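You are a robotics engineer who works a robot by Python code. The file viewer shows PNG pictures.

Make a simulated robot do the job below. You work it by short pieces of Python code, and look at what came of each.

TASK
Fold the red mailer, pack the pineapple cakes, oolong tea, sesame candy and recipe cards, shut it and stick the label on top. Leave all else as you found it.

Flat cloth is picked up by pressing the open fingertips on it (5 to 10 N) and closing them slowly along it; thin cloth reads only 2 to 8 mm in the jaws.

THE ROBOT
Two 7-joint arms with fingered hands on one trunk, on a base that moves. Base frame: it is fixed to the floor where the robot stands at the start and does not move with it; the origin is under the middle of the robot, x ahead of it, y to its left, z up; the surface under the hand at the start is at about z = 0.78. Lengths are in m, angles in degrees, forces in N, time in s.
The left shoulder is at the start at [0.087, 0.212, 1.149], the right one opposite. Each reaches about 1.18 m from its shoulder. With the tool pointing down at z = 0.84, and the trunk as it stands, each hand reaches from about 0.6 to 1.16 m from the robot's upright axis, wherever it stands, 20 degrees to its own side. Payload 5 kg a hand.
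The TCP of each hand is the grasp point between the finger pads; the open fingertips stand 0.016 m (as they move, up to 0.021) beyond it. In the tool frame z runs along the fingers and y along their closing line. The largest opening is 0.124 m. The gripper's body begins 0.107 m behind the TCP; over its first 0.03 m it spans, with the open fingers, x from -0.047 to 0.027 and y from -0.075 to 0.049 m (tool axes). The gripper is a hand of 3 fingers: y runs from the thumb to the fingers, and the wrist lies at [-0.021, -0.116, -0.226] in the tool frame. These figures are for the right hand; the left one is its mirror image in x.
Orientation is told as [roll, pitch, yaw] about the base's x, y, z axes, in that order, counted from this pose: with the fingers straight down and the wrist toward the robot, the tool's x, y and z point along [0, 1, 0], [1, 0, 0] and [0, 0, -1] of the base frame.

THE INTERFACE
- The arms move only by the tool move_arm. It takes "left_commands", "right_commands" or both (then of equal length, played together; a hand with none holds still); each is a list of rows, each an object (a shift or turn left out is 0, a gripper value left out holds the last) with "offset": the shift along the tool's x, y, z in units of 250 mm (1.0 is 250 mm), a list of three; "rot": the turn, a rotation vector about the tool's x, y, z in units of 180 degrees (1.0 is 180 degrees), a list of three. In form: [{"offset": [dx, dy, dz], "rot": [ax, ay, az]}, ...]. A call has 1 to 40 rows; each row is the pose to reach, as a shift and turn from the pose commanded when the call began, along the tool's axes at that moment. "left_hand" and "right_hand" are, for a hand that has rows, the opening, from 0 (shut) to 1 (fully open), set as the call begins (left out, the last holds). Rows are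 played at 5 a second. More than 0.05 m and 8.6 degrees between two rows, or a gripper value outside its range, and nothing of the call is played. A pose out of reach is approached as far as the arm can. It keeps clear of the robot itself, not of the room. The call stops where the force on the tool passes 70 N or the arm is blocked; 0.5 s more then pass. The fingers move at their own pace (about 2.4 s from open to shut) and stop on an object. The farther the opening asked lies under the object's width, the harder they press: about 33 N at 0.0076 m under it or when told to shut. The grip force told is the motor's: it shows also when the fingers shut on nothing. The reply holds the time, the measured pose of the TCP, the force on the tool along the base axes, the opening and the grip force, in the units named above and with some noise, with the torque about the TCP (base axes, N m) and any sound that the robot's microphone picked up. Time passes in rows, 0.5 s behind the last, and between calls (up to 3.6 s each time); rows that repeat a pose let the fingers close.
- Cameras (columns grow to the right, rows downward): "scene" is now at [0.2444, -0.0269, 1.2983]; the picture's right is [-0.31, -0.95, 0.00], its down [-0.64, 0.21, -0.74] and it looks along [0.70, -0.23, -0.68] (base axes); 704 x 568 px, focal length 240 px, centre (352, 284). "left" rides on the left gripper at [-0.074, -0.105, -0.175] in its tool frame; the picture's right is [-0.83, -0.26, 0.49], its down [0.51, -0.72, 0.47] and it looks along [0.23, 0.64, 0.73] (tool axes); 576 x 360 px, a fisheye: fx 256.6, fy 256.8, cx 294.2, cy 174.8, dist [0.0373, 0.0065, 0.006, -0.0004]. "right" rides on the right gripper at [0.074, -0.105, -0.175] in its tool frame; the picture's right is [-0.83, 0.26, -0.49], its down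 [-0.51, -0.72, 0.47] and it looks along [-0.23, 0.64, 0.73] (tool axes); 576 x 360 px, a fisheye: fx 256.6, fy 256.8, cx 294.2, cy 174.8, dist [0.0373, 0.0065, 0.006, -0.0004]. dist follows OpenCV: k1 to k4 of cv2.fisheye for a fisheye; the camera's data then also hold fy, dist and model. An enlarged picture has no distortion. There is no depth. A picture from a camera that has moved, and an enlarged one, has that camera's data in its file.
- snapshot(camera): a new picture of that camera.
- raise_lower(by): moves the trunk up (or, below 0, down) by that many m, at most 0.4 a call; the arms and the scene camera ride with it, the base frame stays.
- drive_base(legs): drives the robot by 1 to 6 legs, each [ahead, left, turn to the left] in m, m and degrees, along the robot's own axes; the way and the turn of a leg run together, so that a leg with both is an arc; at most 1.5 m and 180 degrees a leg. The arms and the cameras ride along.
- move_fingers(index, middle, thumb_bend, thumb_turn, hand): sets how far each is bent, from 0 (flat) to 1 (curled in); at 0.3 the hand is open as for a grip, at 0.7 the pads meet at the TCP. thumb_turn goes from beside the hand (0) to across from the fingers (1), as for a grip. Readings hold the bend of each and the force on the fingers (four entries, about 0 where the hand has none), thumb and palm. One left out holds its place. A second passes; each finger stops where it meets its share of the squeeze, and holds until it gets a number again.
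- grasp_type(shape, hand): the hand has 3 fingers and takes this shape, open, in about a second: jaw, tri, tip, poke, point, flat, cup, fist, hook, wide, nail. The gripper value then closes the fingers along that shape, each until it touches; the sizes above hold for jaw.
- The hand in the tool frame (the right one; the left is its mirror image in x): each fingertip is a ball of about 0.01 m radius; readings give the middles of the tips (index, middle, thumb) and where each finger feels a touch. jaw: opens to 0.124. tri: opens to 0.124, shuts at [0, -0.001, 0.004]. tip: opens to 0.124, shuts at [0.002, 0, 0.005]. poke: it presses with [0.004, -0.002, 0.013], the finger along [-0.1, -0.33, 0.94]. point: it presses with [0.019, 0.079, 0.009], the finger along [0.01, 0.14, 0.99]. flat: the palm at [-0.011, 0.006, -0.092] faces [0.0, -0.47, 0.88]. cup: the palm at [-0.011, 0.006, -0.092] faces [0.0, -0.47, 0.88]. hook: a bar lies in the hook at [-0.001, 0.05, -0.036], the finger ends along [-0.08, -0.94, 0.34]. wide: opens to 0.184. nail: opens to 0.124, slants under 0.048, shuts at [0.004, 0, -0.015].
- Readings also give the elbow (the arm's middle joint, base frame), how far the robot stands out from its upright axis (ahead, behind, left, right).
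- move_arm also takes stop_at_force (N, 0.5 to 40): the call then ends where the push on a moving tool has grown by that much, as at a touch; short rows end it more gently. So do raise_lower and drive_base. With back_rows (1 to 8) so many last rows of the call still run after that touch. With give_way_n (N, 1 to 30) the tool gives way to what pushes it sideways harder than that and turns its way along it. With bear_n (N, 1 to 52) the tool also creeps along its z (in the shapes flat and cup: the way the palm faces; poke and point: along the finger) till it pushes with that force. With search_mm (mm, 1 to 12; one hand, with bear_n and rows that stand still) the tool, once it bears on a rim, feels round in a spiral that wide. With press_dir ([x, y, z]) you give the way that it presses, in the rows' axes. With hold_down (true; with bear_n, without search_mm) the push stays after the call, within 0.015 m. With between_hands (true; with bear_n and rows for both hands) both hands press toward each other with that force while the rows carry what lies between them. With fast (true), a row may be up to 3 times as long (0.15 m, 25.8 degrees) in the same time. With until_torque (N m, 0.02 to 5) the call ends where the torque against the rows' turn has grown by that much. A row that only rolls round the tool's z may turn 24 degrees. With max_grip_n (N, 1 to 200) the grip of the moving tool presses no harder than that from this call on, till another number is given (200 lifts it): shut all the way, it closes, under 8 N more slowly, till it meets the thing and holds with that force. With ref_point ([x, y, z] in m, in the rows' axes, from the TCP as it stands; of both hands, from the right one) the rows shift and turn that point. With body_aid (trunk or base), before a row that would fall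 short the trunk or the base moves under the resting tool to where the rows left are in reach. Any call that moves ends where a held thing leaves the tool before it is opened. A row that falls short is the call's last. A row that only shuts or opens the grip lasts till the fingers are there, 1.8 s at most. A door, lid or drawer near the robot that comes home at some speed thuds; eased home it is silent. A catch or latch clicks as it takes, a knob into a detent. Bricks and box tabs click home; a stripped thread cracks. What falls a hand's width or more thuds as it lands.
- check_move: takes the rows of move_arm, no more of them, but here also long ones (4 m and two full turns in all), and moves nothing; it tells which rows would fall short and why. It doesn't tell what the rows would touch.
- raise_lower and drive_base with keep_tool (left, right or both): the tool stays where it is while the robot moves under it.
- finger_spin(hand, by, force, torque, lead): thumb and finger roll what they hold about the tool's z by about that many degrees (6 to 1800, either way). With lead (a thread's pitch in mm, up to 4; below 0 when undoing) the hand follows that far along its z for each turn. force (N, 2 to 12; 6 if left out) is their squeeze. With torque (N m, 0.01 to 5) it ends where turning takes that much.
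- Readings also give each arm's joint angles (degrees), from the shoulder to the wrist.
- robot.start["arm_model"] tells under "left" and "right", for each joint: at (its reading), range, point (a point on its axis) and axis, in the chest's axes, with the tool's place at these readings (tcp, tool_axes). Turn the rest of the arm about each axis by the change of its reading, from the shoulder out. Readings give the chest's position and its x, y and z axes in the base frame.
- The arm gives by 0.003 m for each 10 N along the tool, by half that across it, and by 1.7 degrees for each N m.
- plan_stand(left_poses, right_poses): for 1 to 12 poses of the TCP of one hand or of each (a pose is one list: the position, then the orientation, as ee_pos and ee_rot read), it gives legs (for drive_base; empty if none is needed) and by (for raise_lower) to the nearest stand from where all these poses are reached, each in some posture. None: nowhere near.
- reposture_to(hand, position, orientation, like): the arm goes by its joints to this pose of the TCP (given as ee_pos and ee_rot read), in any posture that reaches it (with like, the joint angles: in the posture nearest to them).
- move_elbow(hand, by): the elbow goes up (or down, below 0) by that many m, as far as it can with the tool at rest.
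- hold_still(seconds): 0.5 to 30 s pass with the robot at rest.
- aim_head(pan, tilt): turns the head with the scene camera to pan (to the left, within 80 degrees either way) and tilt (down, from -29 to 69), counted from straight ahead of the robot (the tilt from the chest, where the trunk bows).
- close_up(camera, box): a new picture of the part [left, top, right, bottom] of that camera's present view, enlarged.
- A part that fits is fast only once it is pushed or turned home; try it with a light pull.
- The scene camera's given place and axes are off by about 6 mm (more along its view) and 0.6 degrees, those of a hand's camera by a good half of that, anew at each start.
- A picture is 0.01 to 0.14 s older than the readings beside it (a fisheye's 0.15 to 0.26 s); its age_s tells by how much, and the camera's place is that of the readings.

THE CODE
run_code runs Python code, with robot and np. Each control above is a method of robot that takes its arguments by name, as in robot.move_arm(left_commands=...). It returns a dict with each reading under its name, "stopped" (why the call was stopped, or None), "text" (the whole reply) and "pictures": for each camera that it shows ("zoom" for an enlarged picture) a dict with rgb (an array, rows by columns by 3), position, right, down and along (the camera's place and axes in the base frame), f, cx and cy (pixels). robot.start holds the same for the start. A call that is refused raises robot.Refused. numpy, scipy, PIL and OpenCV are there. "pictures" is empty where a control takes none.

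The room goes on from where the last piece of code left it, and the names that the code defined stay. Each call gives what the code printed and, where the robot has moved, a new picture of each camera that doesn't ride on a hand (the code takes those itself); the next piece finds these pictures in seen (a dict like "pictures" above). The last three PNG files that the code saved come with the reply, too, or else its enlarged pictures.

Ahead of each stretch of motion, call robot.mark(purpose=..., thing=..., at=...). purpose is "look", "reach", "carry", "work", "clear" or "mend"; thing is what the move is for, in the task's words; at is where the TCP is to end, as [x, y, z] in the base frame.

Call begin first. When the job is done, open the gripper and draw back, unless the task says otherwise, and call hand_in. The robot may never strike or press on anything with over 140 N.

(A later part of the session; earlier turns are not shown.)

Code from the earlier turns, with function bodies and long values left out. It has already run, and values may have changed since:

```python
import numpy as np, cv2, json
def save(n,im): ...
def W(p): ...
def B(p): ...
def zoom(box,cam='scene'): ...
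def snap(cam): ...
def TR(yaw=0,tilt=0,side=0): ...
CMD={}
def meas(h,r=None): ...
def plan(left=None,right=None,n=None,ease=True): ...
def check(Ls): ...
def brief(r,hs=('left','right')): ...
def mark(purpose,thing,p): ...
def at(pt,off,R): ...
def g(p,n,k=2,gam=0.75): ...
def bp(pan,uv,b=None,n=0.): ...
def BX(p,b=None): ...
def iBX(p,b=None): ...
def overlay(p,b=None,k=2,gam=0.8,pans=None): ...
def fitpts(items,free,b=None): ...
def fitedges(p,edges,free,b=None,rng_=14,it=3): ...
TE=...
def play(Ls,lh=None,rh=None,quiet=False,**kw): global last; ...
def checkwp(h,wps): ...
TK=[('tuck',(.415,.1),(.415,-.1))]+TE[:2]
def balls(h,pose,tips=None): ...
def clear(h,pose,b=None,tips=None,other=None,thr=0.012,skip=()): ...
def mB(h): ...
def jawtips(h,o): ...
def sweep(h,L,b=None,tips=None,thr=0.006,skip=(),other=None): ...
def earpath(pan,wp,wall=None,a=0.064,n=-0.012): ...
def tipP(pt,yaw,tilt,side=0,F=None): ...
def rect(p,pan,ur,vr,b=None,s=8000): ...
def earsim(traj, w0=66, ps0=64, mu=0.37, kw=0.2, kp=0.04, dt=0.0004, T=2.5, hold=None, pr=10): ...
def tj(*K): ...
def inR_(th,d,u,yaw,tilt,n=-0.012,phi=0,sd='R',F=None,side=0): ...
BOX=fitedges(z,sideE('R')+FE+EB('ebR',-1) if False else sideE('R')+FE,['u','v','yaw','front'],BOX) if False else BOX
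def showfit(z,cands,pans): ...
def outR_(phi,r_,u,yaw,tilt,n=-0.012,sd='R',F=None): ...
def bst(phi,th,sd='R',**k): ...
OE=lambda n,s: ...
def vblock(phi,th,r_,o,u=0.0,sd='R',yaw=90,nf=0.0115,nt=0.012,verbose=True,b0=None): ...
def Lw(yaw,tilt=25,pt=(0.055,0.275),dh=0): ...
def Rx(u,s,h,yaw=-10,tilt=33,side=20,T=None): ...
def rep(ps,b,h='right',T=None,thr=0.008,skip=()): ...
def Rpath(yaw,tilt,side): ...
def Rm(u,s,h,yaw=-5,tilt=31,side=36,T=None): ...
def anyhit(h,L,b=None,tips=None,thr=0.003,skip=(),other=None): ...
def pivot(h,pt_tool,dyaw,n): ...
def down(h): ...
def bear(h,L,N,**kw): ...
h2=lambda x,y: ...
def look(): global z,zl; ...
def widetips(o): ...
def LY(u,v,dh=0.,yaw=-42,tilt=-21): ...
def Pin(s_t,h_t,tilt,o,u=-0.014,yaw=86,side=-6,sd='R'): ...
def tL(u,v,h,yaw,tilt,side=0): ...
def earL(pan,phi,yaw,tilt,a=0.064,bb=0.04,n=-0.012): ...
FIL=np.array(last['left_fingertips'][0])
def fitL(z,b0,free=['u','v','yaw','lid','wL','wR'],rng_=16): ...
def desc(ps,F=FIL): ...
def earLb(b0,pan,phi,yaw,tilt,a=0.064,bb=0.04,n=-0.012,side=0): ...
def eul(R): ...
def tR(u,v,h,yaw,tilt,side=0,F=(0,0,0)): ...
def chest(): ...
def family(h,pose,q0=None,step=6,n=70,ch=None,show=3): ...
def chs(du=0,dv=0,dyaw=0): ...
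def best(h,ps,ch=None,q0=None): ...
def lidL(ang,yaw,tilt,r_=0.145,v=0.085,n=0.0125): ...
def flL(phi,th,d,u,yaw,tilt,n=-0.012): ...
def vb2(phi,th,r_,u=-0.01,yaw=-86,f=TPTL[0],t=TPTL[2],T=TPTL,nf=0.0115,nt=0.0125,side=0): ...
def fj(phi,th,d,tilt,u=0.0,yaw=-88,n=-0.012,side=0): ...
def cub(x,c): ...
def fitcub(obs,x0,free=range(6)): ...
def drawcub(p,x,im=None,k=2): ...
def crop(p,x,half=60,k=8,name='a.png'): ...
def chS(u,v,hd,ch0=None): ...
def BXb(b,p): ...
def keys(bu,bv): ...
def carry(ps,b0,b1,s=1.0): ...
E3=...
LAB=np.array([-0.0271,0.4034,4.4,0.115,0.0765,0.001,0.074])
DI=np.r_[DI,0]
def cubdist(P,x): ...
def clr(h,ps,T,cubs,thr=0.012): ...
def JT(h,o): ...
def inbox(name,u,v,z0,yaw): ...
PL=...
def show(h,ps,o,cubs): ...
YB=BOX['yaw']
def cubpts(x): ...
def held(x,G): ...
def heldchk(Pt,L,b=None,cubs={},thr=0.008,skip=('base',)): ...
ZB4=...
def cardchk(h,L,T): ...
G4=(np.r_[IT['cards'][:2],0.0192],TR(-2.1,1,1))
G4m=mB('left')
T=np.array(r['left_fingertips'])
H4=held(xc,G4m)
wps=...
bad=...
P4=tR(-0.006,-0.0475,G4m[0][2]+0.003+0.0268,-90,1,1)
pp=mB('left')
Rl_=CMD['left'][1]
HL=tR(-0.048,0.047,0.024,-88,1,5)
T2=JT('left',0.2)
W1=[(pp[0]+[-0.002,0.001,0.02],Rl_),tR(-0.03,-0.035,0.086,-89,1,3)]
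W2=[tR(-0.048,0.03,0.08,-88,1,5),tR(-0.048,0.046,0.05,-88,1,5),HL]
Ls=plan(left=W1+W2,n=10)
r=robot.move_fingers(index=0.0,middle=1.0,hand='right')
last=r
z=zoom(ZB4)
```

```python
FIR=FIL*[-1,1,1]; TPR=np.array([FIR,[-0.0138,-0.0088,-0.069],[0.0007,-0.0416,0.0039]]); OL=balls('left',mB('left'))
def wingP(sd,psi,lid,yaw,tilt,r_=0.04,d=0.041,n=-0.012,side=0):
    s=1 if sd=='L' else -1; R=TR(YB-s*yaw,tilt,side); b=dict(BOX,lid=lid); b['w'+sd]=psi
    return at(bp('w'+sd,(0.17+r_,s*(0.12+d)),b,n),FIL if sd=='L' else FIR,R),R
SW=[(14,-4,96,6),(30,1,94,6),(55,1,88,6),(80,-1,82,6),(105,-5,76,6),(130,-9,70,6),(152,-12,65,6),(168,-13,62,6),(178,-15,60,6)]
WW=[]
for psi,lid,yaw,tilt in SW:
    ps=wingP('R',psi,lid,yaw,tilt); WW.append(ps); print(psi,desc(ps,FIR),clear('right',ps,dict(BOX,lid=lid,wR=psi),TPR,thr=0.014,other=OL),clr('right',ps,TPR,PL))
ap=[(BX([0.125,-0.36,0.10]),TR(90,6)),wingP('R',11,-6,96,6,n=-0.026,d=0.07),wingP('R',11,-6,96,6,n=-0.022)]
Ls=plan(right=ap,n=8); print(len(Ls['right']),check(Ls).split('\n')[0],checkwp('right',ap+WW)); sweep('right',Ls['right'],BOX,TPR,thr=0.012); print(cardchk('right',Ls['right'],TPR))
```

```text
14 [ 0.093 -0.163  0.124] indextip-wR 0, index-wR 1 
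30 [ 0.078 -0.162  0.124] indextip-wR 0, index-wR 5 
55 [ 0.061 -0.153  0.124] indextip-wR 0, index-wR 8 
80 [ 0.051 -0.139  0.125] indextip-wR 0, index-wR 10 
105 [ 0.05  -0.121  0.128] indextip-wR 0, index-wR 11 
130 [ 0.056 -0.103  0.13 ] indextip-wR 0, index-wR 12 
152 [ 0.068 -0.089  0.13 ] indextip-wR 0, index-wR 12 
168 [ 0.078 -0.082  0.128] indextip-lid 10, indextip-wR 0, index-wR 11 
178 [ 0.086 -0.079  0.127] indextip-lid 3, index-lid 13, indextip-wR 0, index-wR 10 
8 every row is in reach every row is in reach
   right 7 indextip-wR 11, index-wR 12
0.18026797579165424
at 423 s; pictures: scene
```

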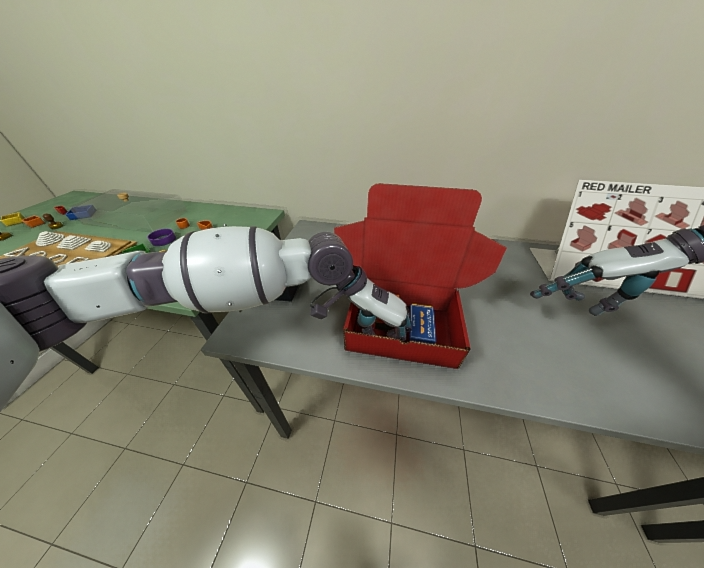

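```python
mark('reach','right wing of the lid',ap[-1][0]); r=play(Ls,quiet=True); print(r['right_fingertips'],r['stopped'])
if not r['stopped'] and abs(r['right_fingertips'][0][1]-0.1194)<0.004:
    mark('work','right wing of the lid',WW[3][0]); r=play(plan(right=WW[:4],n=8))
z=zoom(ZB4); g(z,'a.png')
```

```text
[[0.0162, 0.1176, -0.0303], [-0.0138, -0.0235, -0.05], [0.0007, -0.0416, 0.0039]] None
t 427.0 stopped: None
right tcp [-0.0353 -0.2314  0.0806] err [-0.0022 -0.0008 -0.0019] F [ 1.6 -2.5 -0.9] gap 0.1505 grip 1.7 ff [3.3, 0.0, 0.0, 0.0, 0.0, 0.0] q [-33, 101, 54, 106, 129, -51, -63]
    tips [[-0.0334, -0.1136, 0.1227], [-0.0238, -0.2527, 0.143], [-0.0416, -0.2719, 0.0727]] elbow [-0.4  -0.6   0.39]
  > left_still pressing with: 22
  > left_touch: [[-0.0138, 0.0234, 0.0162], -, [-0.0048, -0.0284, 0.0166]]
  > right_touch: [[0.0196, 0.1304, -0.03], -, -]
  > right joints allow a turn about the tool's z of: [190.0, -140.0]
at 427 s; pictures: scene, a.png
```

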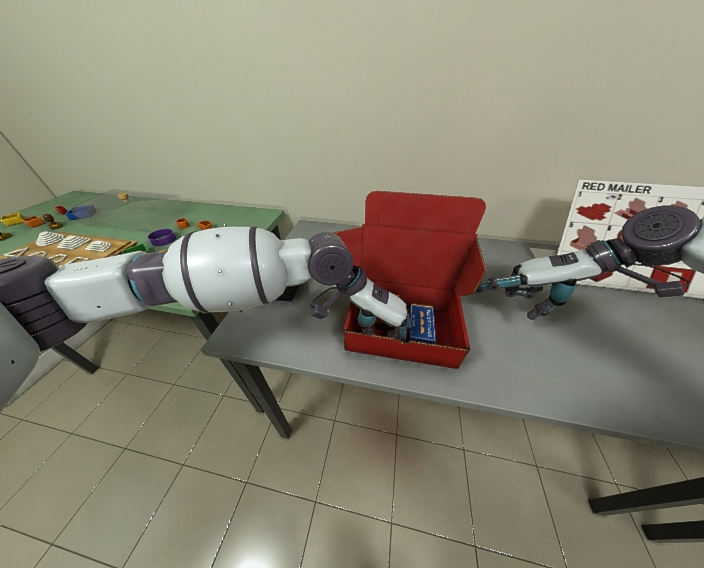

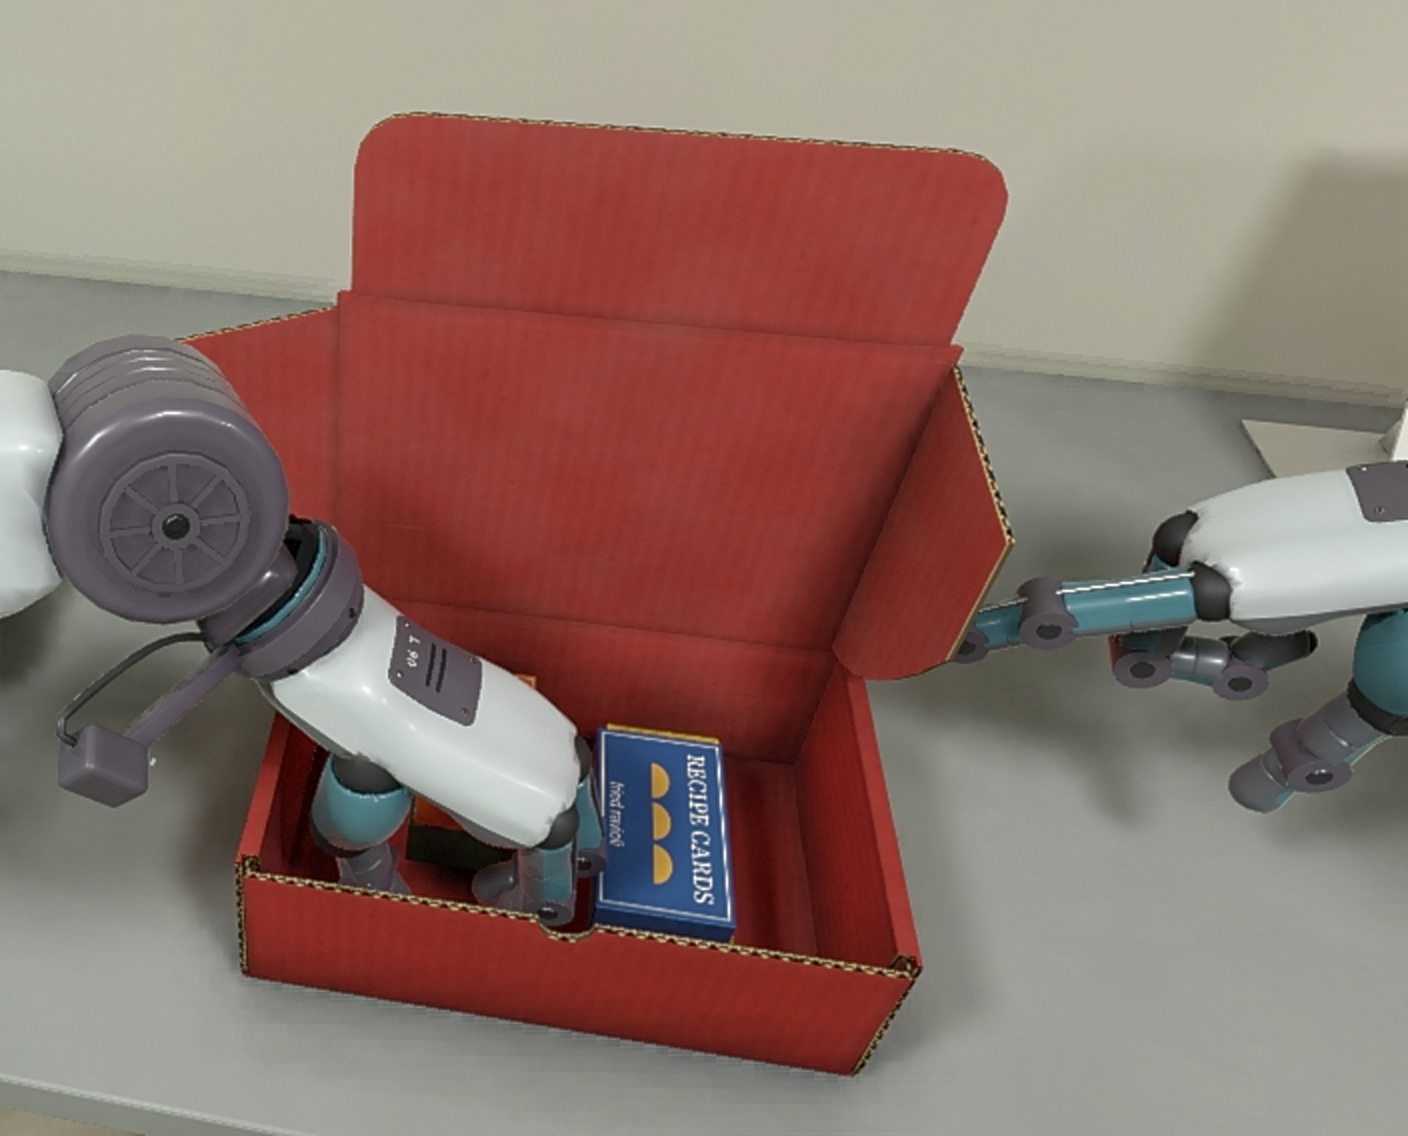

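```python
b=fitedges(z,TK+TE[2:]+[('wR',(0.306,-0.193),(0.332,-0.12)),('wR',(0.25,-0.193),(0.30,-0.193))],['back','lid','wR'],dict(BOX,lid=-2,back=93,wR=78),rng_=10)
mark('work','right wing of the lid',WW[-1][0]); r=play(plan(right=WW[4:],n=9))
z=zoom(ZB4); g(z,'a.png'); print(desc(mB('right'),FIR))
```

```text
{'back': 93.8433, 'lid': -1.6049, 'wR': 78.6424} 54 of 63 med px 0.25
t 429.6 stopped: None
right tcp [-0.0423 -0.1633  0.0826] err [-0.0001 -0.001  -0.001 ] F [-0.8 -1.3  0.2] gap 0.1583 grip 0.0 ff [1.4, 0.0, 0.1, 0.0, 0.0, 0.1] q [-30, 101, 51, 118, 102, -34, -19]
    tips [[-0.0012, -0.0488, 0.1343], [-0.0383, -0.1844, 0.1505], [-0.0629, -0.1988, 0.0744]] elbow [-0.4  -0.59  0.4 ]
  > left_still pressing with: 22
  > left_touch: [[-0.0135, 0.0163, 0.0145], [0.0148, 0.0643, -0.0306], [-0.0037, -0.022, 0.0145]]
  > right_touch: [[0.0151, 0.1367, -0.0407], -, -]
  > right joints allow a turn about the tool's z of: [160.0, -170.0]
[ 0.085 -0.08   0.126]
at 430 s; pictures: scene, a.png
```

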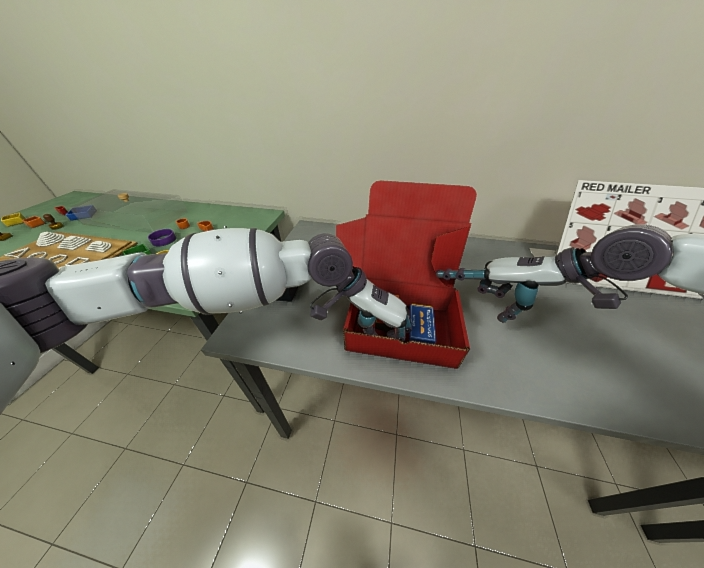

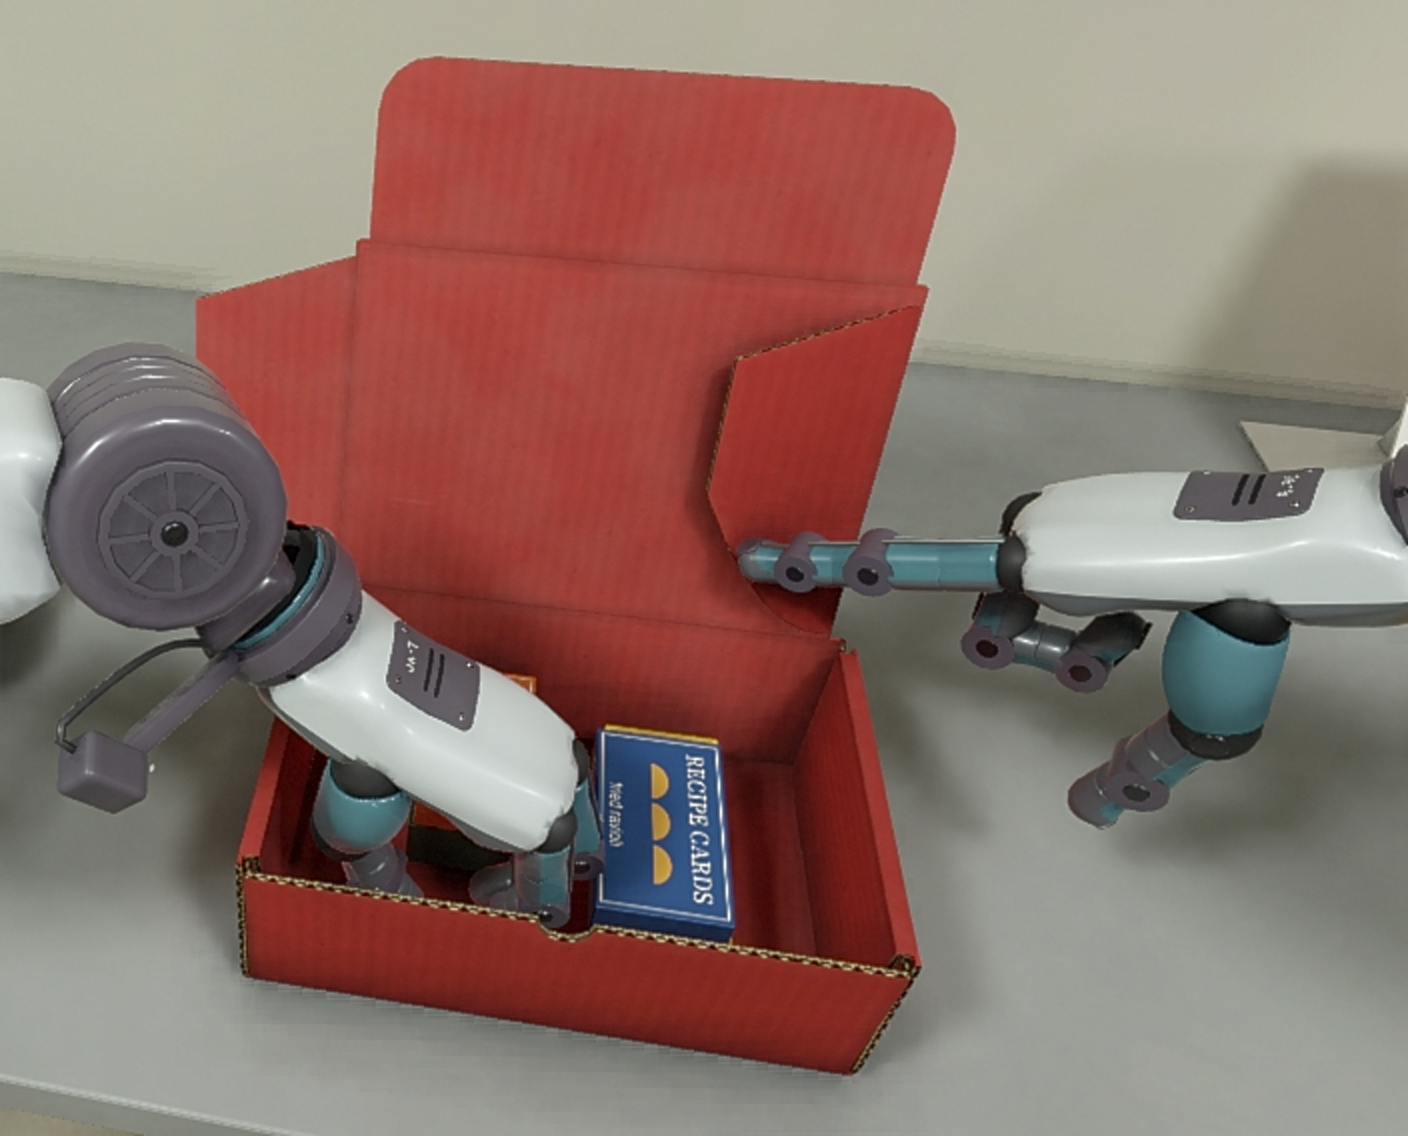

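```python
b=fitedges(z,TK+TE[2:]+[('wL',(0.306,0.193),(0.332,0.12))],['back','lid'],dict(BOX,lid=-13,back=88,wR=170),rng_=10)
bb_=fitpts([(z,'wR',(0.306,-0.193),h2(735,358)),(z,'wR',(0.243,-0.193),h2(708,497))],['wR'],b)
save('a.png',overlay(z,bb_,pans=['lid','wR','tuck','back','wL'])); brief(last,['left'])
```

```text
{'back': 82.118, 'lid': -5.3672} 41 of 54 med px 0.5
{'wR': 167.6882} res mm [1.8 2.1]
t 429.6 stopped: None
left tcp [-0.1323  0.0719  0.0177] err [-0.0002 -0.0016  0.0042] F [-2.3  0.6 21.9] gap 0.0255 grip 1.4 ff [8.9, 0.5, 0.1, 0.0, 13.1, 0.0] q [109, 36, -89, 112, 90, -52, -30]
    tips [[-0.1394, 0.0536, 0.013], [-0.1167, 0.0509, 0.0152], [-0.1322, 0.0897, 0.0153]] elbow [-0.36  0.57  0.27]
  > left_still pressing with: 22
  > left_touch: [[-0.0135, 0.0163, 0.0145], [0.0148, 0.0643, -0.0306], [-0.0037, -0.022, 0.0145]]
  > right_touch: [[0.0151, 0.1367, -0.0407], -, -]
  > right joints allow a turn about the tool's z of: [160.0, -170.0]
at 430 s; pictures: a.png
```

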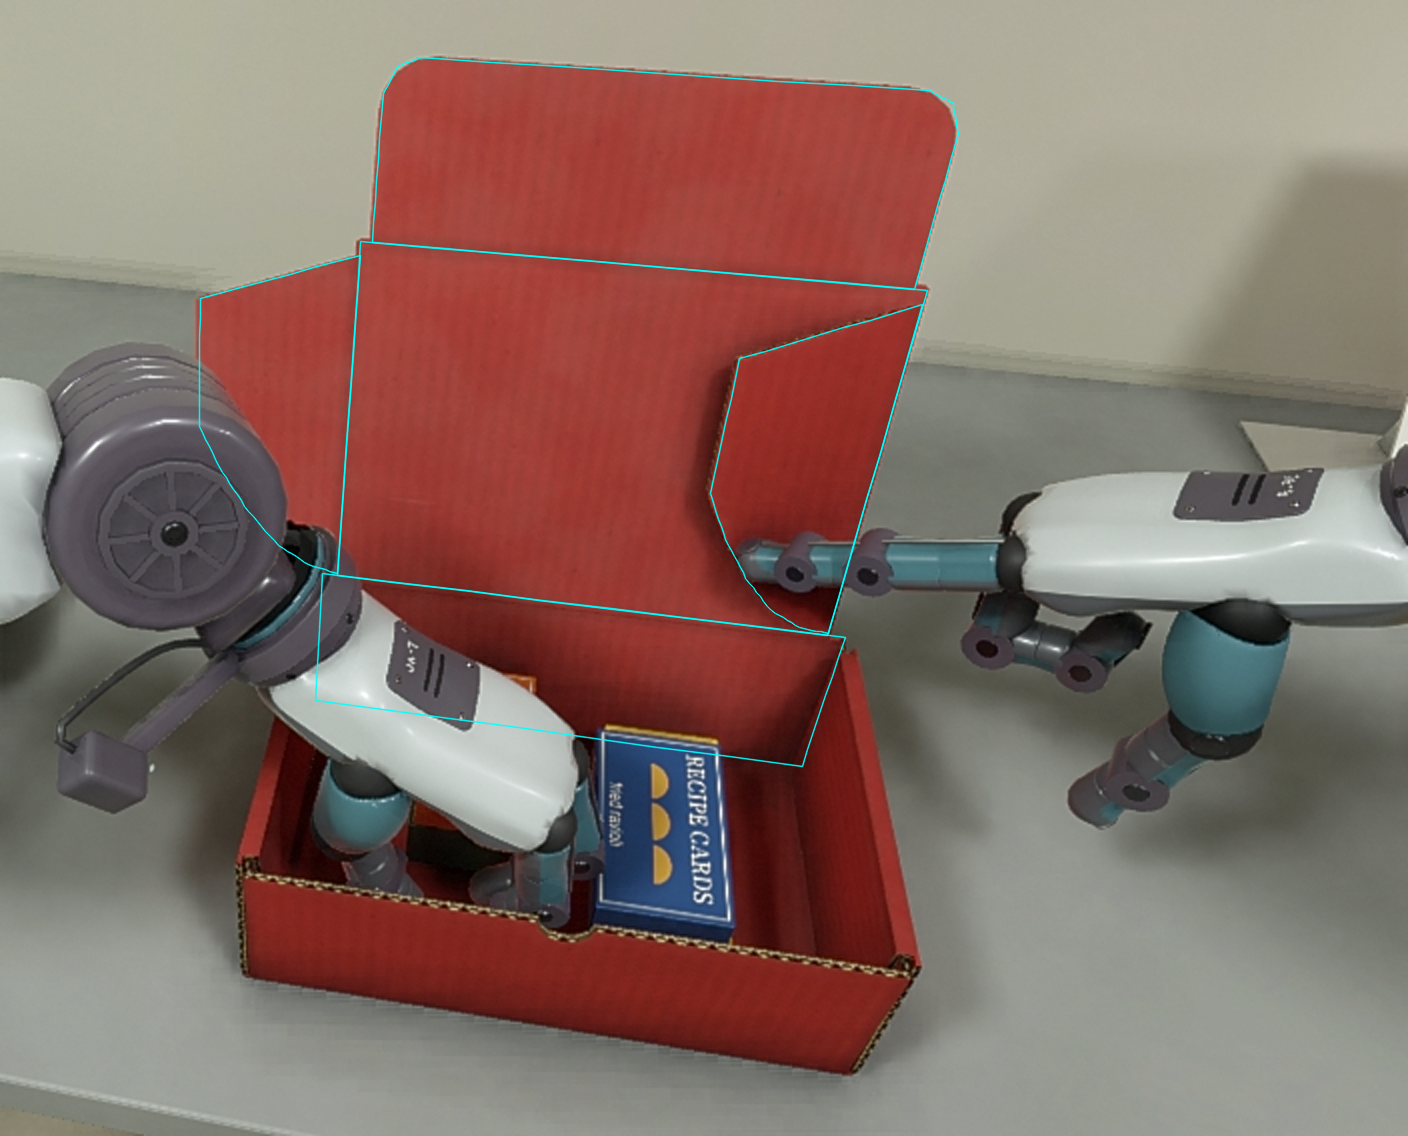

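```python
Rw=WW[-1][1]; FI2=np.array(last['right_fingertips'][0])
def tip(u,v,h,R,F): return at(BX([u,v,h]),F,R),R
print(desc(mB('right'),FI2))
r=play(plan(right=[tip(0.094,-0.079,0.135,Rw,FI2)],n=2,ease=False)); 
wps=[wingP('R',150,-10,64,6,r_=0.045),wingP('R',118,-7,70,6,r_=0.045),wingP('R',88,-6,76,6,r_=0.045,n=-0.016),tip(0.02,-0.175,0.145,TR(YB+82,5,-4),FIR)]
Ls=plan(right=wps,n=8); mark('clear','right wing of the lid',wps[-1][0]); r=play(Ls)
z=zoom(ZB4); g(z,'a.png'); rc=snap('right'); g(rc,'b.png')
```

```text
[ 0.083 -0.074  0.134]
t 431.4 stopped: None
right tcp [-0.0347 -0.1689  0.0824] err [-0.0018 -0.0012 -0.0008] F [-2.3  0.5 -0.4] gap 0.1512 grip 1.5 ff [2.8, 0.0, 0.0, 0.0, 0.0, 0.0] q [-31, 102, 51, 117, 104, -35, -22]
    tips [[0.0045, -0.0582, 0.1257], [-0.0306, -0.19, 0.1504], [-0.055, -0.2045, 0.0742]] elbow [-0.39 -0.6   0.4 ]
  > left_still pressing with: 22
  > left_touch: [[-0.013, 0.0176, 0.015], -, [-0.0043, -0.0207, 0.0149]]
  > right_touch: [[0.0142, 0.1303, -0.0318], -, -]
  > right joints allow a turn about the tool's z of: [160.0, -170.0]
t 433.6 stopped: None
right tcp [-0.0627 -0.2676  0.1031] err [-0.0009  0.0004 -0.0021] F [ 0.7  0.4 -0.6] gap 0.1496 grip 0.1 ff [0.1, 0.0, 0.0, 0.0, 0.0, 0.1] q [-28, 93, 54, 111, 122, -55, -62]
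    tips [[-0.0651, -0.1496, 0.1419], [-0.0555, -0.2837, 0.1722], [-0.0685, -0.3083, 0.0958]] elbow [-0.46 -0.63  0.37]
  > left_still pressing with: 22
  > left_touch: [[-0.0134, 0.0185, 0.015], -, [-0.0035, -0.021, 0.0142]]
  > right joints allow a turn about the tool's z of: [190.0, -140.0]
at 434 s; pictures: scene, a.png, b.png
```

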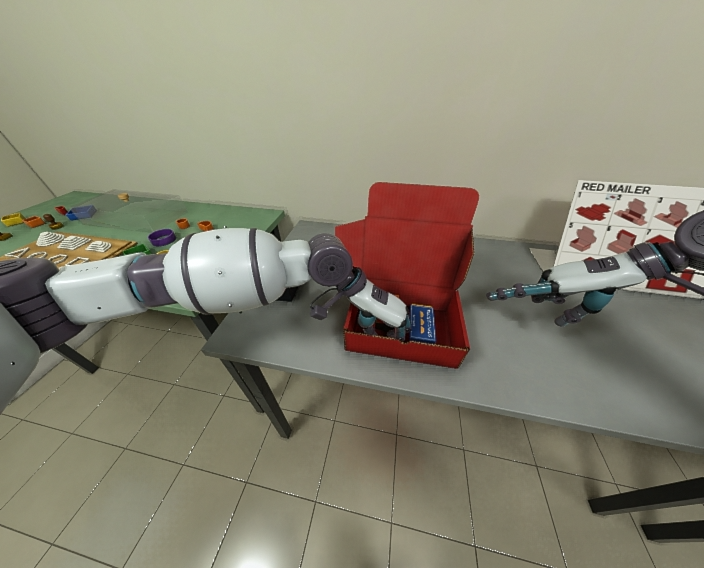

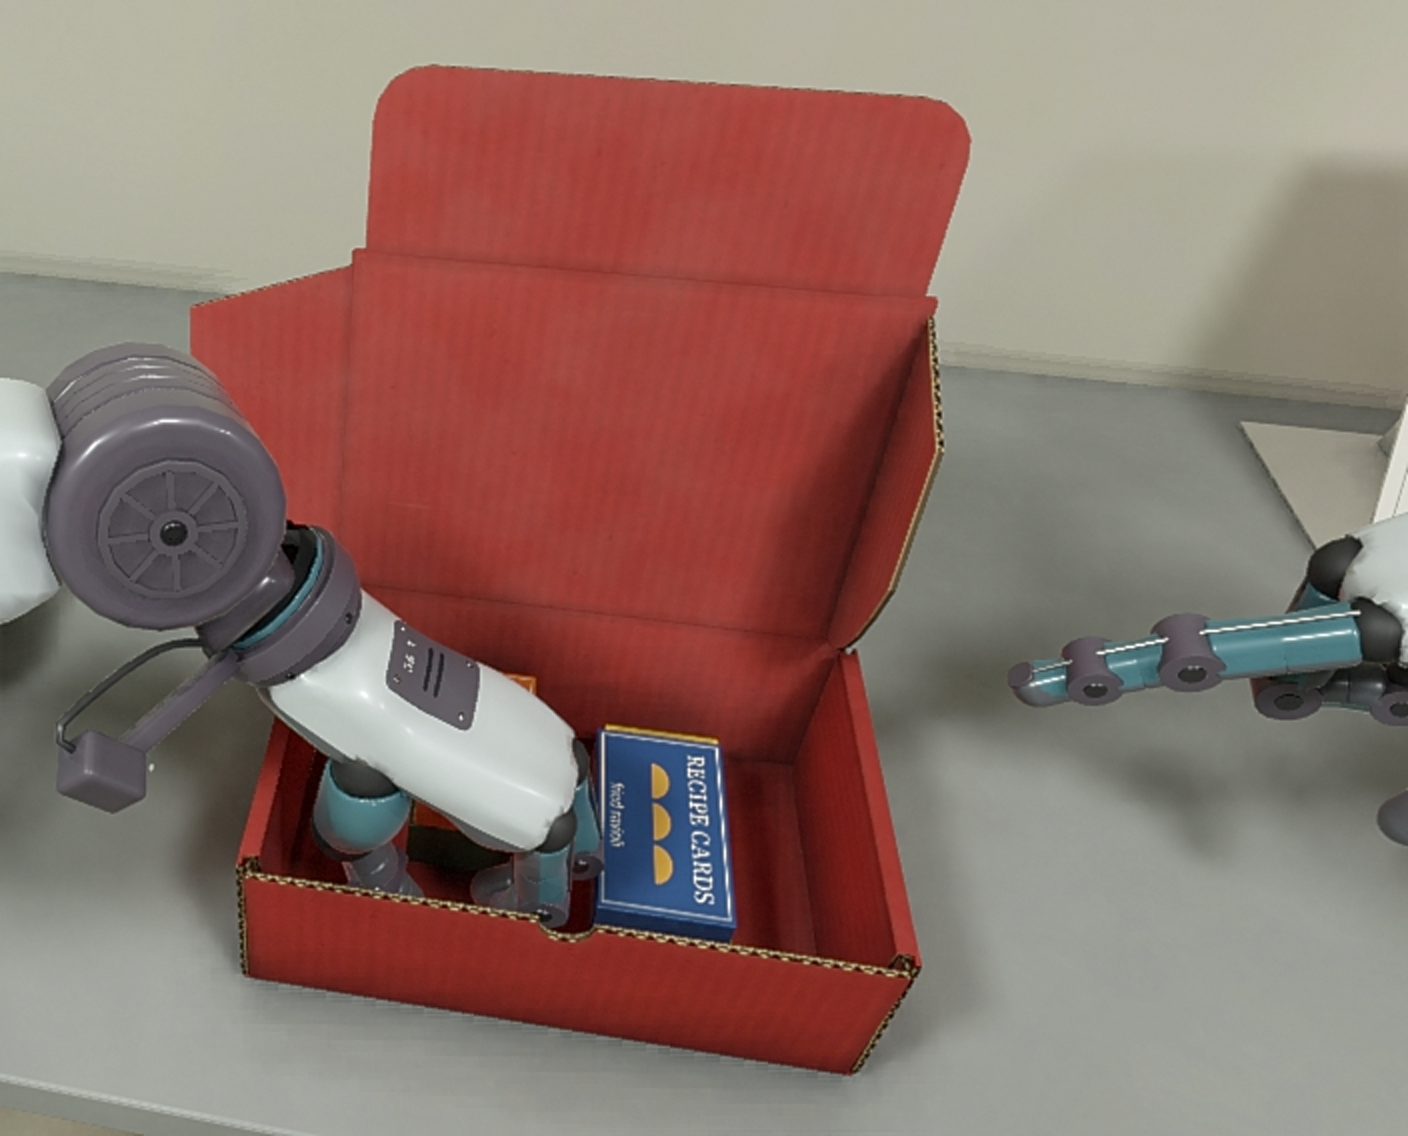

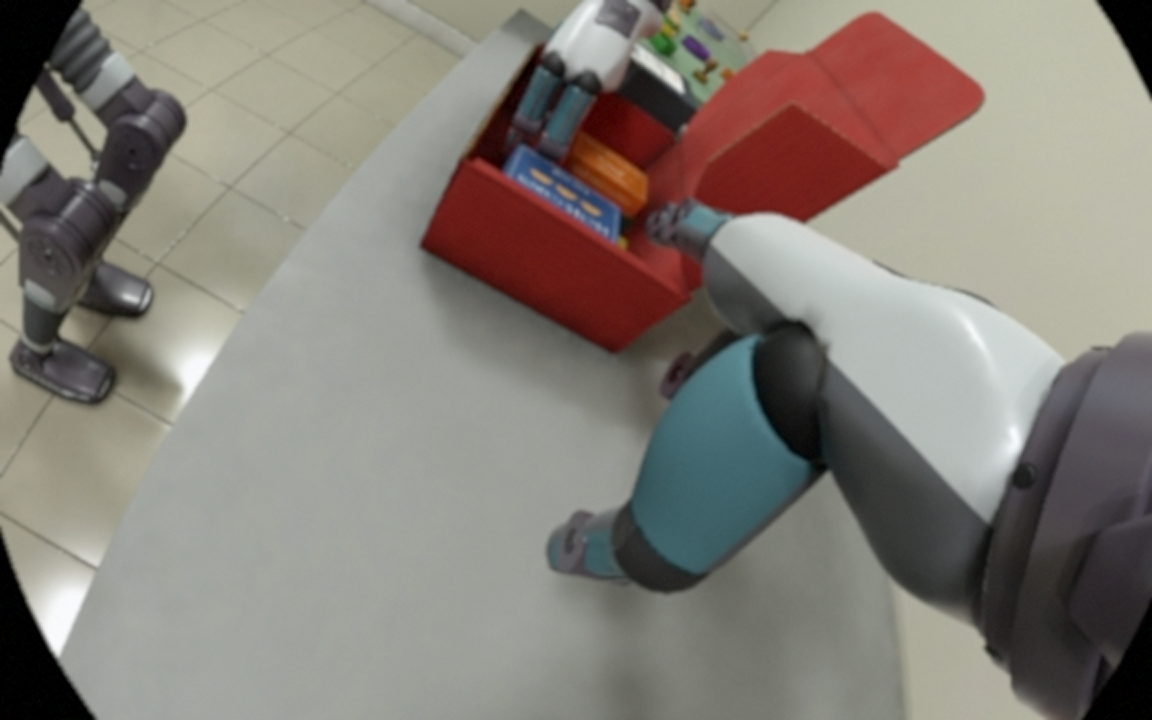

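```python
z=zoom(ZB4,'scene')
save(z,'z0.png') if False else None
import inspect
print(BOX)
```

```text
{'u': -0.08526073823650136, 'v': 0.024578454714627683, 'yaw': 0.4385746850019149, 'front': 87.0, 'back': 89.5, 'lid': -6.285872094120678, 'tuck': 0.0, 'efL': 89.0, 'ebL': 89.0, 'outL': 90, 'spL': 90.0, 'inL': 90.0, 'wL': 1.0947318763015716, 'efR': 89.0, 'ebR': 89.0, 'outR': 90.0, 'spR': 90.0, 'inR': 90.0, 'wR': 12.836363771233641, 'pitch': 0.0}
at 434 s; pictures: 701_zoom.png
```

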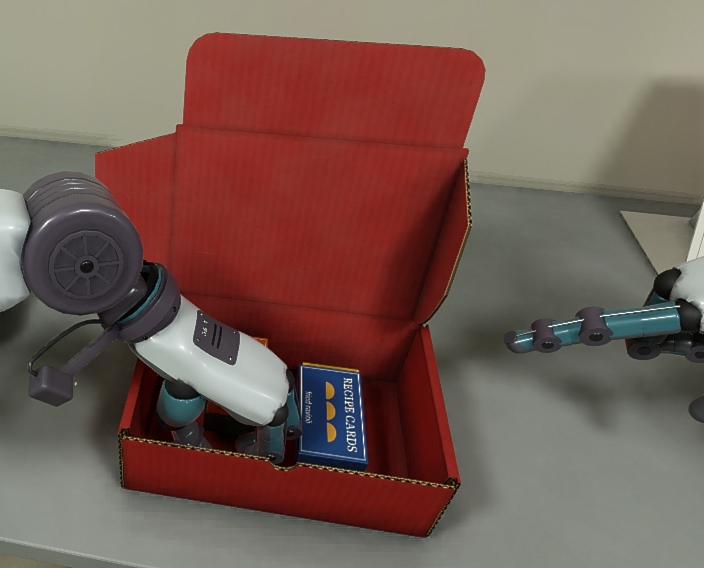

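```python
z=zoom(ZB4)
b=fitedges(z,E3,['u','v','yaw','lid','tuck','wL','wR'],dict(BOX,wR=88))
save('o1.png',overlay(z,b))
print(LAB,DI,PL)
```

```text
{'u': -0.084, 'v': 0.027, 'yaw': -0.2819, 'lid': -9.8371, 'tuck': -2.1796, 'wL': 0.4818, 'wR': 94.6604} 79 of 90 med px 0.37
[-2.710e-02  4.034e-01  4.400e+00  1.150e-01  7.650e-02  1.000e-03
  7.400e-02] [3.44294829e-03 4.06048063e-01 4.26297494e+00 1.07680293e-01
 1.17946548e-01 7.28088615e-02 0.00000000e+00] {'cakes': array([-0.07594984, -0.02704757,  0.07856879,  0.12391388,  0.05419733,
        0.02683187,  0.003     ]), 'tea': array([-0.05239951,  0.06481664,  1.23722476,  0.08751841,  0.05496912,
        0.02727015,  0.003     ]), 'candy': array([-0.05353892,  0.06502939,  0.43984448,  0.0844    ,  0.0496    ,
        0.02255148,  0.03      ]), 'cards': array([-0.09091139, -0.02076626,  0.43857469,  0.1043    ,  0.0565    ,
        0.0191    ,  0.0298    ])}
at 434 s; pictures: o1.png
```

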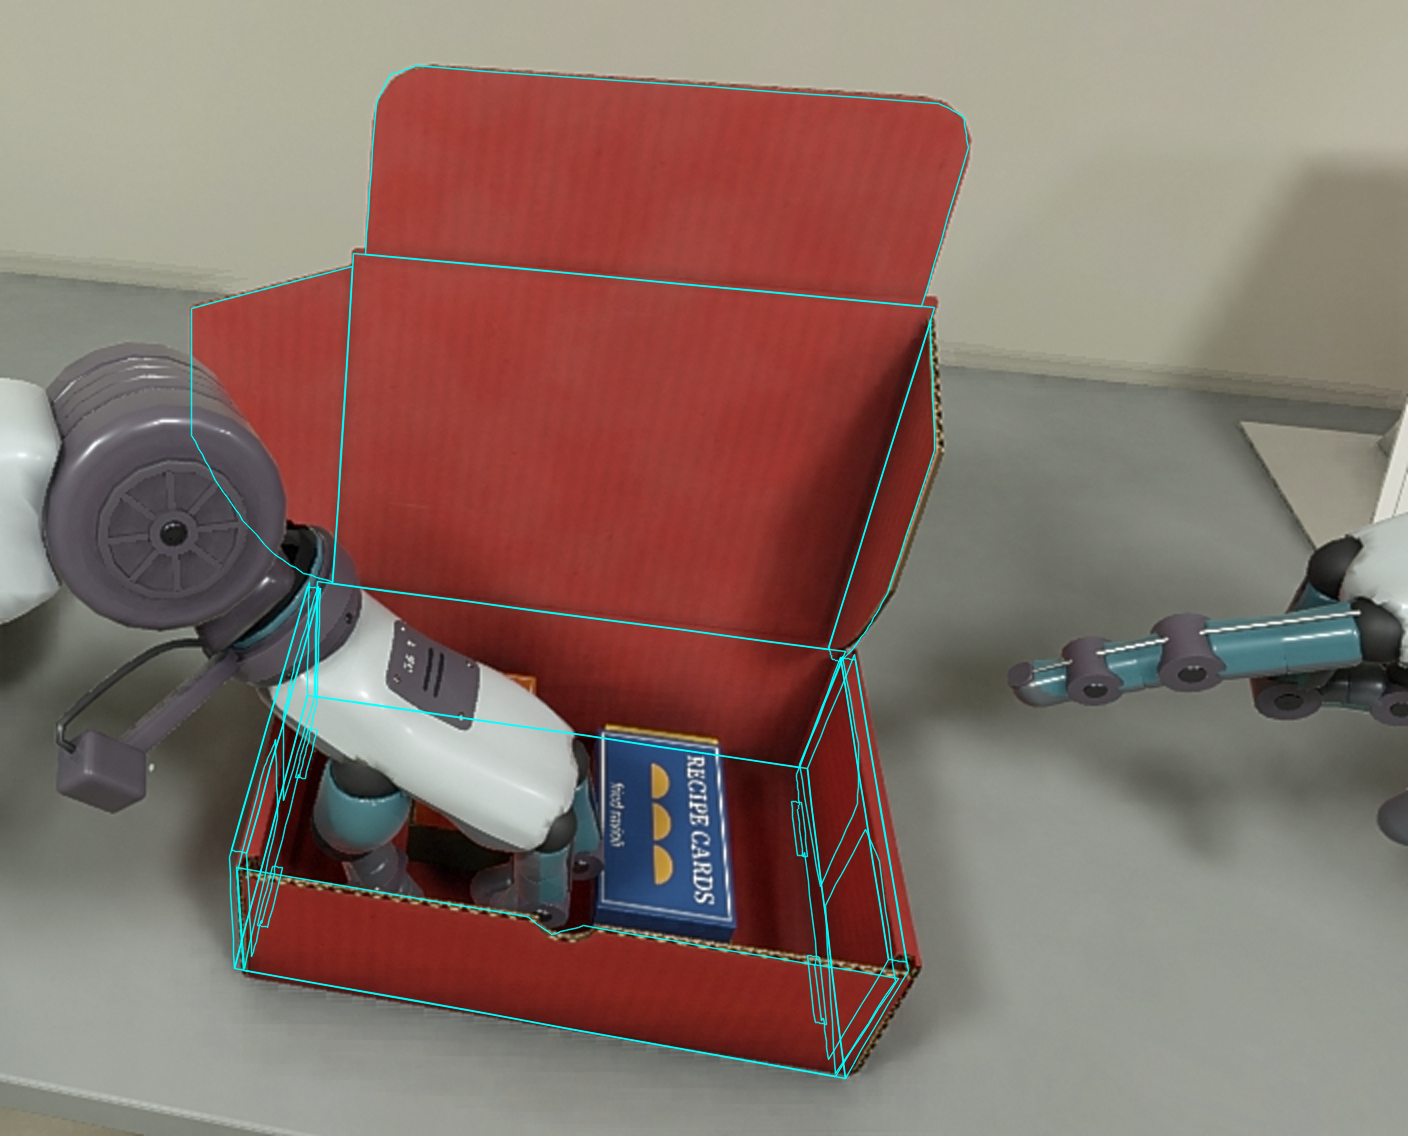

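```python
b=fitedges(z,TK+TE[2:]+[('wR',(0.306,-0.193),(0.332,-0.12)),('wL',(0.306,0.193),(0.332,0.12))],['lid','tuck','wL','wR'],dict(BOX,wR=90,lid=-9))
BOX.update(lid=b['lid'],wR=b['wR'],wL=b['wL'])
print('L now',iBX(B(meas('left')[0])),eul(meas('left')[1]) if 'eul' in globals() else '')
TJc=JT('right',0.2)
for v in (0.03,0.04,0.05):
  for tilt,side in ((0,0),(0,-4),(-5,-3),(5,-3)):
    ps=tR(-0.047,v,0.0185,88,tilt,side)
    print(v,tilt,side,'|',clear('right',ps,BOX,TJc,thr=0.012,skip=('base','table')),'|',clr('right',ps,TJc,PL))
ps=tR(-0.047,0.04,0.0185,88,0,-3)
print(best('right',ps,q0=np.array(last['right_joint angles'])))
print(checkwp('right',[tR(0.0,-0.27,0.17,85,0,-3),tR(-0.047,0.04,0.15,88,0,-3),ps]))
TL2=np.array([FIL,[0.0138,-0.0088,-0.069],[0.0006,-0.0178,0.0021]])
oth=balls('right',ps,TJc)
print(SW)
for tl in (-4,):
  for a in [(1,-8,96,tl,0.07,-0.026),(1,-8,96,tl,0.041,-0.022)]+[(s[0],s[1],s[2],tl,0.041,-0.012) for s in SW]:
    p_=wingP('L',a[0],a[1],a[2],a[3],d=a[4],n=a[5]); b_=dict(BOX,lid=a[1],wL=a[0])
    print(a,desc(p_),clear('left',p_,b_,TL2,other=oth,thr=0.012),'|',clr('left',p_,TL2,{'label':LAB,'disp':DI},thr=0.03),best('left',p_,q0=np.array(last['left_joint angles'])))
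```

```text
{'lid': -10.7244, 'tuck': -0.7643, 'wL': -4.7053, 'wR': 95.8811} 58 of 63 med px 0.97
L now [-0.04672009  0.04789278  0.0178    ] [-87.7   1.    4.9]
0.03 0 0 | wrist-wR 10 | thumb-cakes 8, thumbtip-cakes 9, middle-tea 8, middletip-tea 9, middle-candy 9, middletip-candy 10, thumb-cards -3, thumbtip-cards 2
0.03 0 -4 |  | thumb-cakes 8, thumbtip-cakes 9, middletip-tea 9, middle-tea 9, middle-candy 10, middletip-candy 10, thumb-cards -2, thumbtip-cards 2
0.03 -5 -3 |  | thumb-cakes 10, thumbtip-cakes 11, middle-tea 9, middletip-tea 9, middle-candy 10, middletip-candy 11, thumb-cards 0, thumbtip-cards 3
0.03 5 -3 |  | thumb-cakes 6, thumbtip-cakes 8, middletip-tea 9, middle-tea 9, middle-candy 10, middletip-candy 10, thumb-cards -6, thumbtip-cards 1
0.04 0 0 |  | middletip-tea 9, middle-tea 11, middletip-candy 12, thumb-cards 7, thumbtip-cards 12
0.04 0 -4 |  | middletip-tea 9, middle-tea 11, middletip-candy 12, thumb-cards 7
0.04 -5 -3 |  | middletip-tea 9, middle-tea 11, thumb-cards 10
0.04 5 -3 |  | middletip-tea 9, middle-tea 11, middletip-candy 11, thumb-cards 3, thumbtip-cards 11
0.05 0 0 | middle-inL 12 | middletip-tea 10
0.05 0 -4 | middle-inL 12 | middletip-tea 9
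0.05 -5 -3 | middle-efL 11, middle-spL 7, middle-inL 6 | middletip-tea 9
0.05 5 -3 |  | middletip-tea 9, thumb-cards 12
([-45, 129, 59, 122, 89, -31, -11], 18, 0.0, [-0.22, -0.45, 0.42])
right hand would fall short: row 2, 3 (row 2: the arm would meet the other arm; short by 0.054 m and 0.0 degrees; another posture of the arm reaches the last pose; with body_aid the robot looks for a place from which the rows are in reach)
[(14, -4, 96, 6), (30, 1, 94, 6), (55, 1, 88, 6), (80, -1, 82, 6), (105, -5, 76, 6), (130, -9, 70, 6), (152, -12, 65, 6), (168, -13, 62, 6), (178, -15, 60, 6)]
(1, -8, 96, -4, 0.07, -0.026) [0.119 0.19  0.12 ]  | thumbtip-label 29, thumbtip-disp 13, thumb-disp 30 ([125, 34, -98, 67, 127, -76, -80], 37, 0.0, [-0.33, 0.56, 0.37])
(1, -8, 96, -4, 0.041, -0.022) [0.115 0.161 0.121] index-wL 4, indextip-wL 8 | thumbtip-disp 26 ([122, 33, -92, 70, 122, -77, -75], 38, 0.0, [-0.33, 0.56, 0.35])
(14, -4, 96, -4, 0.041, -0.012) [0.093 0.163 0.124] indextip-wL 0, index-wL 0 | thumbtip-disp 26 ([122, 36, -92, 75, 121, -76, -73], 39, 0.0, [-0.34, 0.57, 0.36])
(30, 1, 94, -4, 0.041, -0.012) [0.078 0.162 0.124] indextip-wL 0, index-wL 4 | thumbtip-disp 26 ([122, 38, -93, 80, 121, -74, -69], 41, 0.0, [-0.36, 0.59, 0.36])
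(55, 1, 88, -4, 0.041, -0.012) [0.061 0.153 0.124] indextip-wL 0, index-wL 5 | thumbtip-disp 28 ([123, 43, -94, 88, 119, -68, -61], 45, 0.0, [-0.39, 0.61, 0.36])
(80, -1, 82, -4, 0.041, -0.012) [0.051 0.139 0.125] indextip-wL 0, index-wL 6 |  ([119, 45, -88, 94, 112, -66, -49], 49, 0.0, [-0.4, 0.63, 0.34])
(105, -5, 76, -4, 0.041, -0.012) [0.05  0.121 0.128] indextip-wL 0, index-wL 8 |  ([125, 46, -96, 100, 112, -59, -41], 44, 0.0, [-0.41, 0.63, 0.38])
(130, -9, 70, -4, 0.041, -0.012) [0.056 0.103 0.13 ] indextip-wL 0, index-wL 9 |  ([127, 46, -98, 103, 107, -55, -30], 41, 0.0, [-0.41, 0.63, 0.38])
(152, -12, 65, -4, 0.041, -0.012) [0.068 0.089 0.13 ] indextip-wL 0, index-wL 9 |  ([127, 45, -99, 105, 103, -53, -22], 39, 0.0, [-0.4, 0.63, 0.39])
(168, -13, 62, -4, 0.041, -0.012) [0.078 0.082 0.128] indextip-lid 10, indextip-wL 0, index-wL 9 |  ([128, 44, -99, 105, 101, -51, -17], 39, 0.0, [-0.4, 0.62, 0.39])
(178, -15, 60, -4, 0.041, -0.012) [0.086 0.079 0.127] indextip-lid 3, index-lid 12, indextip-wL 0, index-wL 9 |  ([128, 44, -99, 105, 99, -51, -14], 39, 0.0, [-0.39, 0.62, 0.39])
at 434 s; pictures: scene
```

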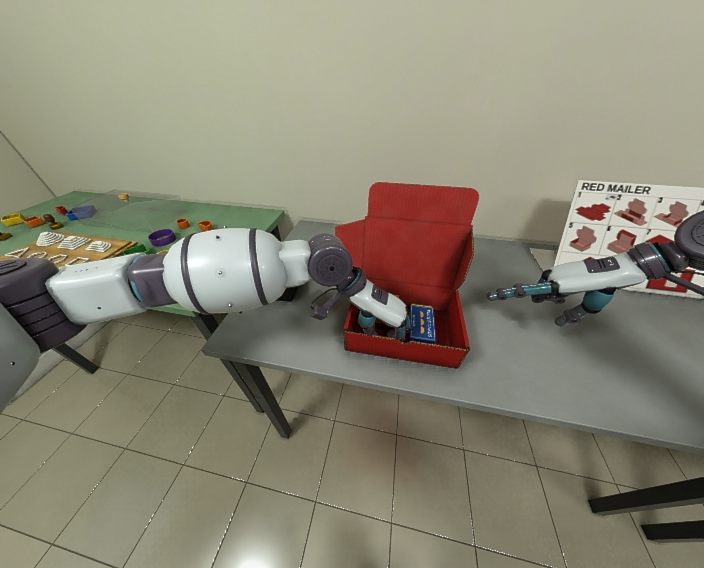

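```python
BOX.update(lid=-10,wR=94,wL=1,tuck=0)
pL,RL_=meas('left'); CMD['left']=(CMD['left'][0],CMD['left'][1])
print(iBX(B(CMD['left'][0])),iBX(B(pL)),eul(CMD['left'][1]))
wl=[tR(-0.047,0.048,0.075,-88,0,4),tR(-0.045,0.075,0.125,-88,0,4),tR(-0.035,0.19,0.155,-90,-2,2),tR(0.0,0.30,0.155,-93,-4,0)]
wr=[tR(-0.01,-0.29,0.125,84,0,-4),tR(-0.05,-0.24,0.15,87,0,-5),tR(-0.055,-0.12,0.145,88,0,-5),tR(-0.05,0.01,0.13,88,0,-4),tR(-0.048,0.043,0.085,88,0,-4)]
Ls=plan(left=wl,right=wr,n=13)
print(len(Ls['left']))
n=len(Ls['left'])
for i in range(n):
    pl=(B(Ls['left'][i][0]),Ls['left'][i][1]); pr=(B(Ls['right'][i][0]),Ls['right'][i][1])
    f=min(1,(i+1)*0.2/2.6); TRt=np.array(last['right_fingertips'])*(1-f)+TJc*f
    ol=balls('left',pl)
    print(i,np.round(iBX(pl[0]),3),np.round(iBX(pr[0]),3),'L:',clear('left',pl,thr=0.008),'R:',clear('right',pr,BOX,TRt,other=ol,thr=0.02),'|',clear('right',pr,BOX,None,other=ol,thr=0.01))
print(check(Ls))
```

```text
[-0.04646641  0.04927323  0.0135    ] [-0.04672009  0.04789278  0.0178    ] [-87.6   1.    5. ]
13
0 [-0.047  0.049  0.029] [ 0.006 -0.293  0.115] L:  R:  | 
1 [-0.047  0.048  0.058] [-0.021 -0.284  0.132] L:  R:  | 
2 [-0.047  0.05   0.087] [-0.043 -0.257  0.147] L:  R:  | 
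3 [-0.046  0.065  0.115] [-0.053 -0.228  0.15 ] L:  R:  | 
4 [-0.044  0.085  0.131] [-0.056 -0.195  0.149] L:  R:  | 
5 [-0.044  0.111  0.141] [-0.056 -0.158  0.147] L:  R:  | 
6 [-0.042  0.142  0.15 ] [-0.055 -0.122  0.145] L:  R:  | 
7 [-0.039  0.173  0.154] [-0.054 -0.087  0.143] L:  R:  | 
8 [-0.032  0.202  0.155] [-0.053 -0.049  0.14 ] L:  R:  | 
9 [-0.024  0.23   0.155] [-0.051 -0.015  0.136] L:  R:  | 
10 [-0.016  0.258  0.155] [-0.05   0.013  0.129] L:  R:  | 
11 [-0.006  0.286  0.155] [-0.049  0.034  0.103] L:  R:  | 
12 [0.    0.3   0.155] [-0.048  0.043  0.085] L:  R:  | 
every row is in reach
left fingertips at the last pose, as now bent (base frame): [[0.572, 0.172, 0.925], [0.596, 0.172, 0.923], [0.573, 0.208, 0.929]]
right fingertips at the last pose, as now bent (base frame): [[0.55, 0.043, 0.89], [0.604, -0.076, 0.931], [0.603, -0.111, 0.858]]
at 434 s; pictures: scene
```

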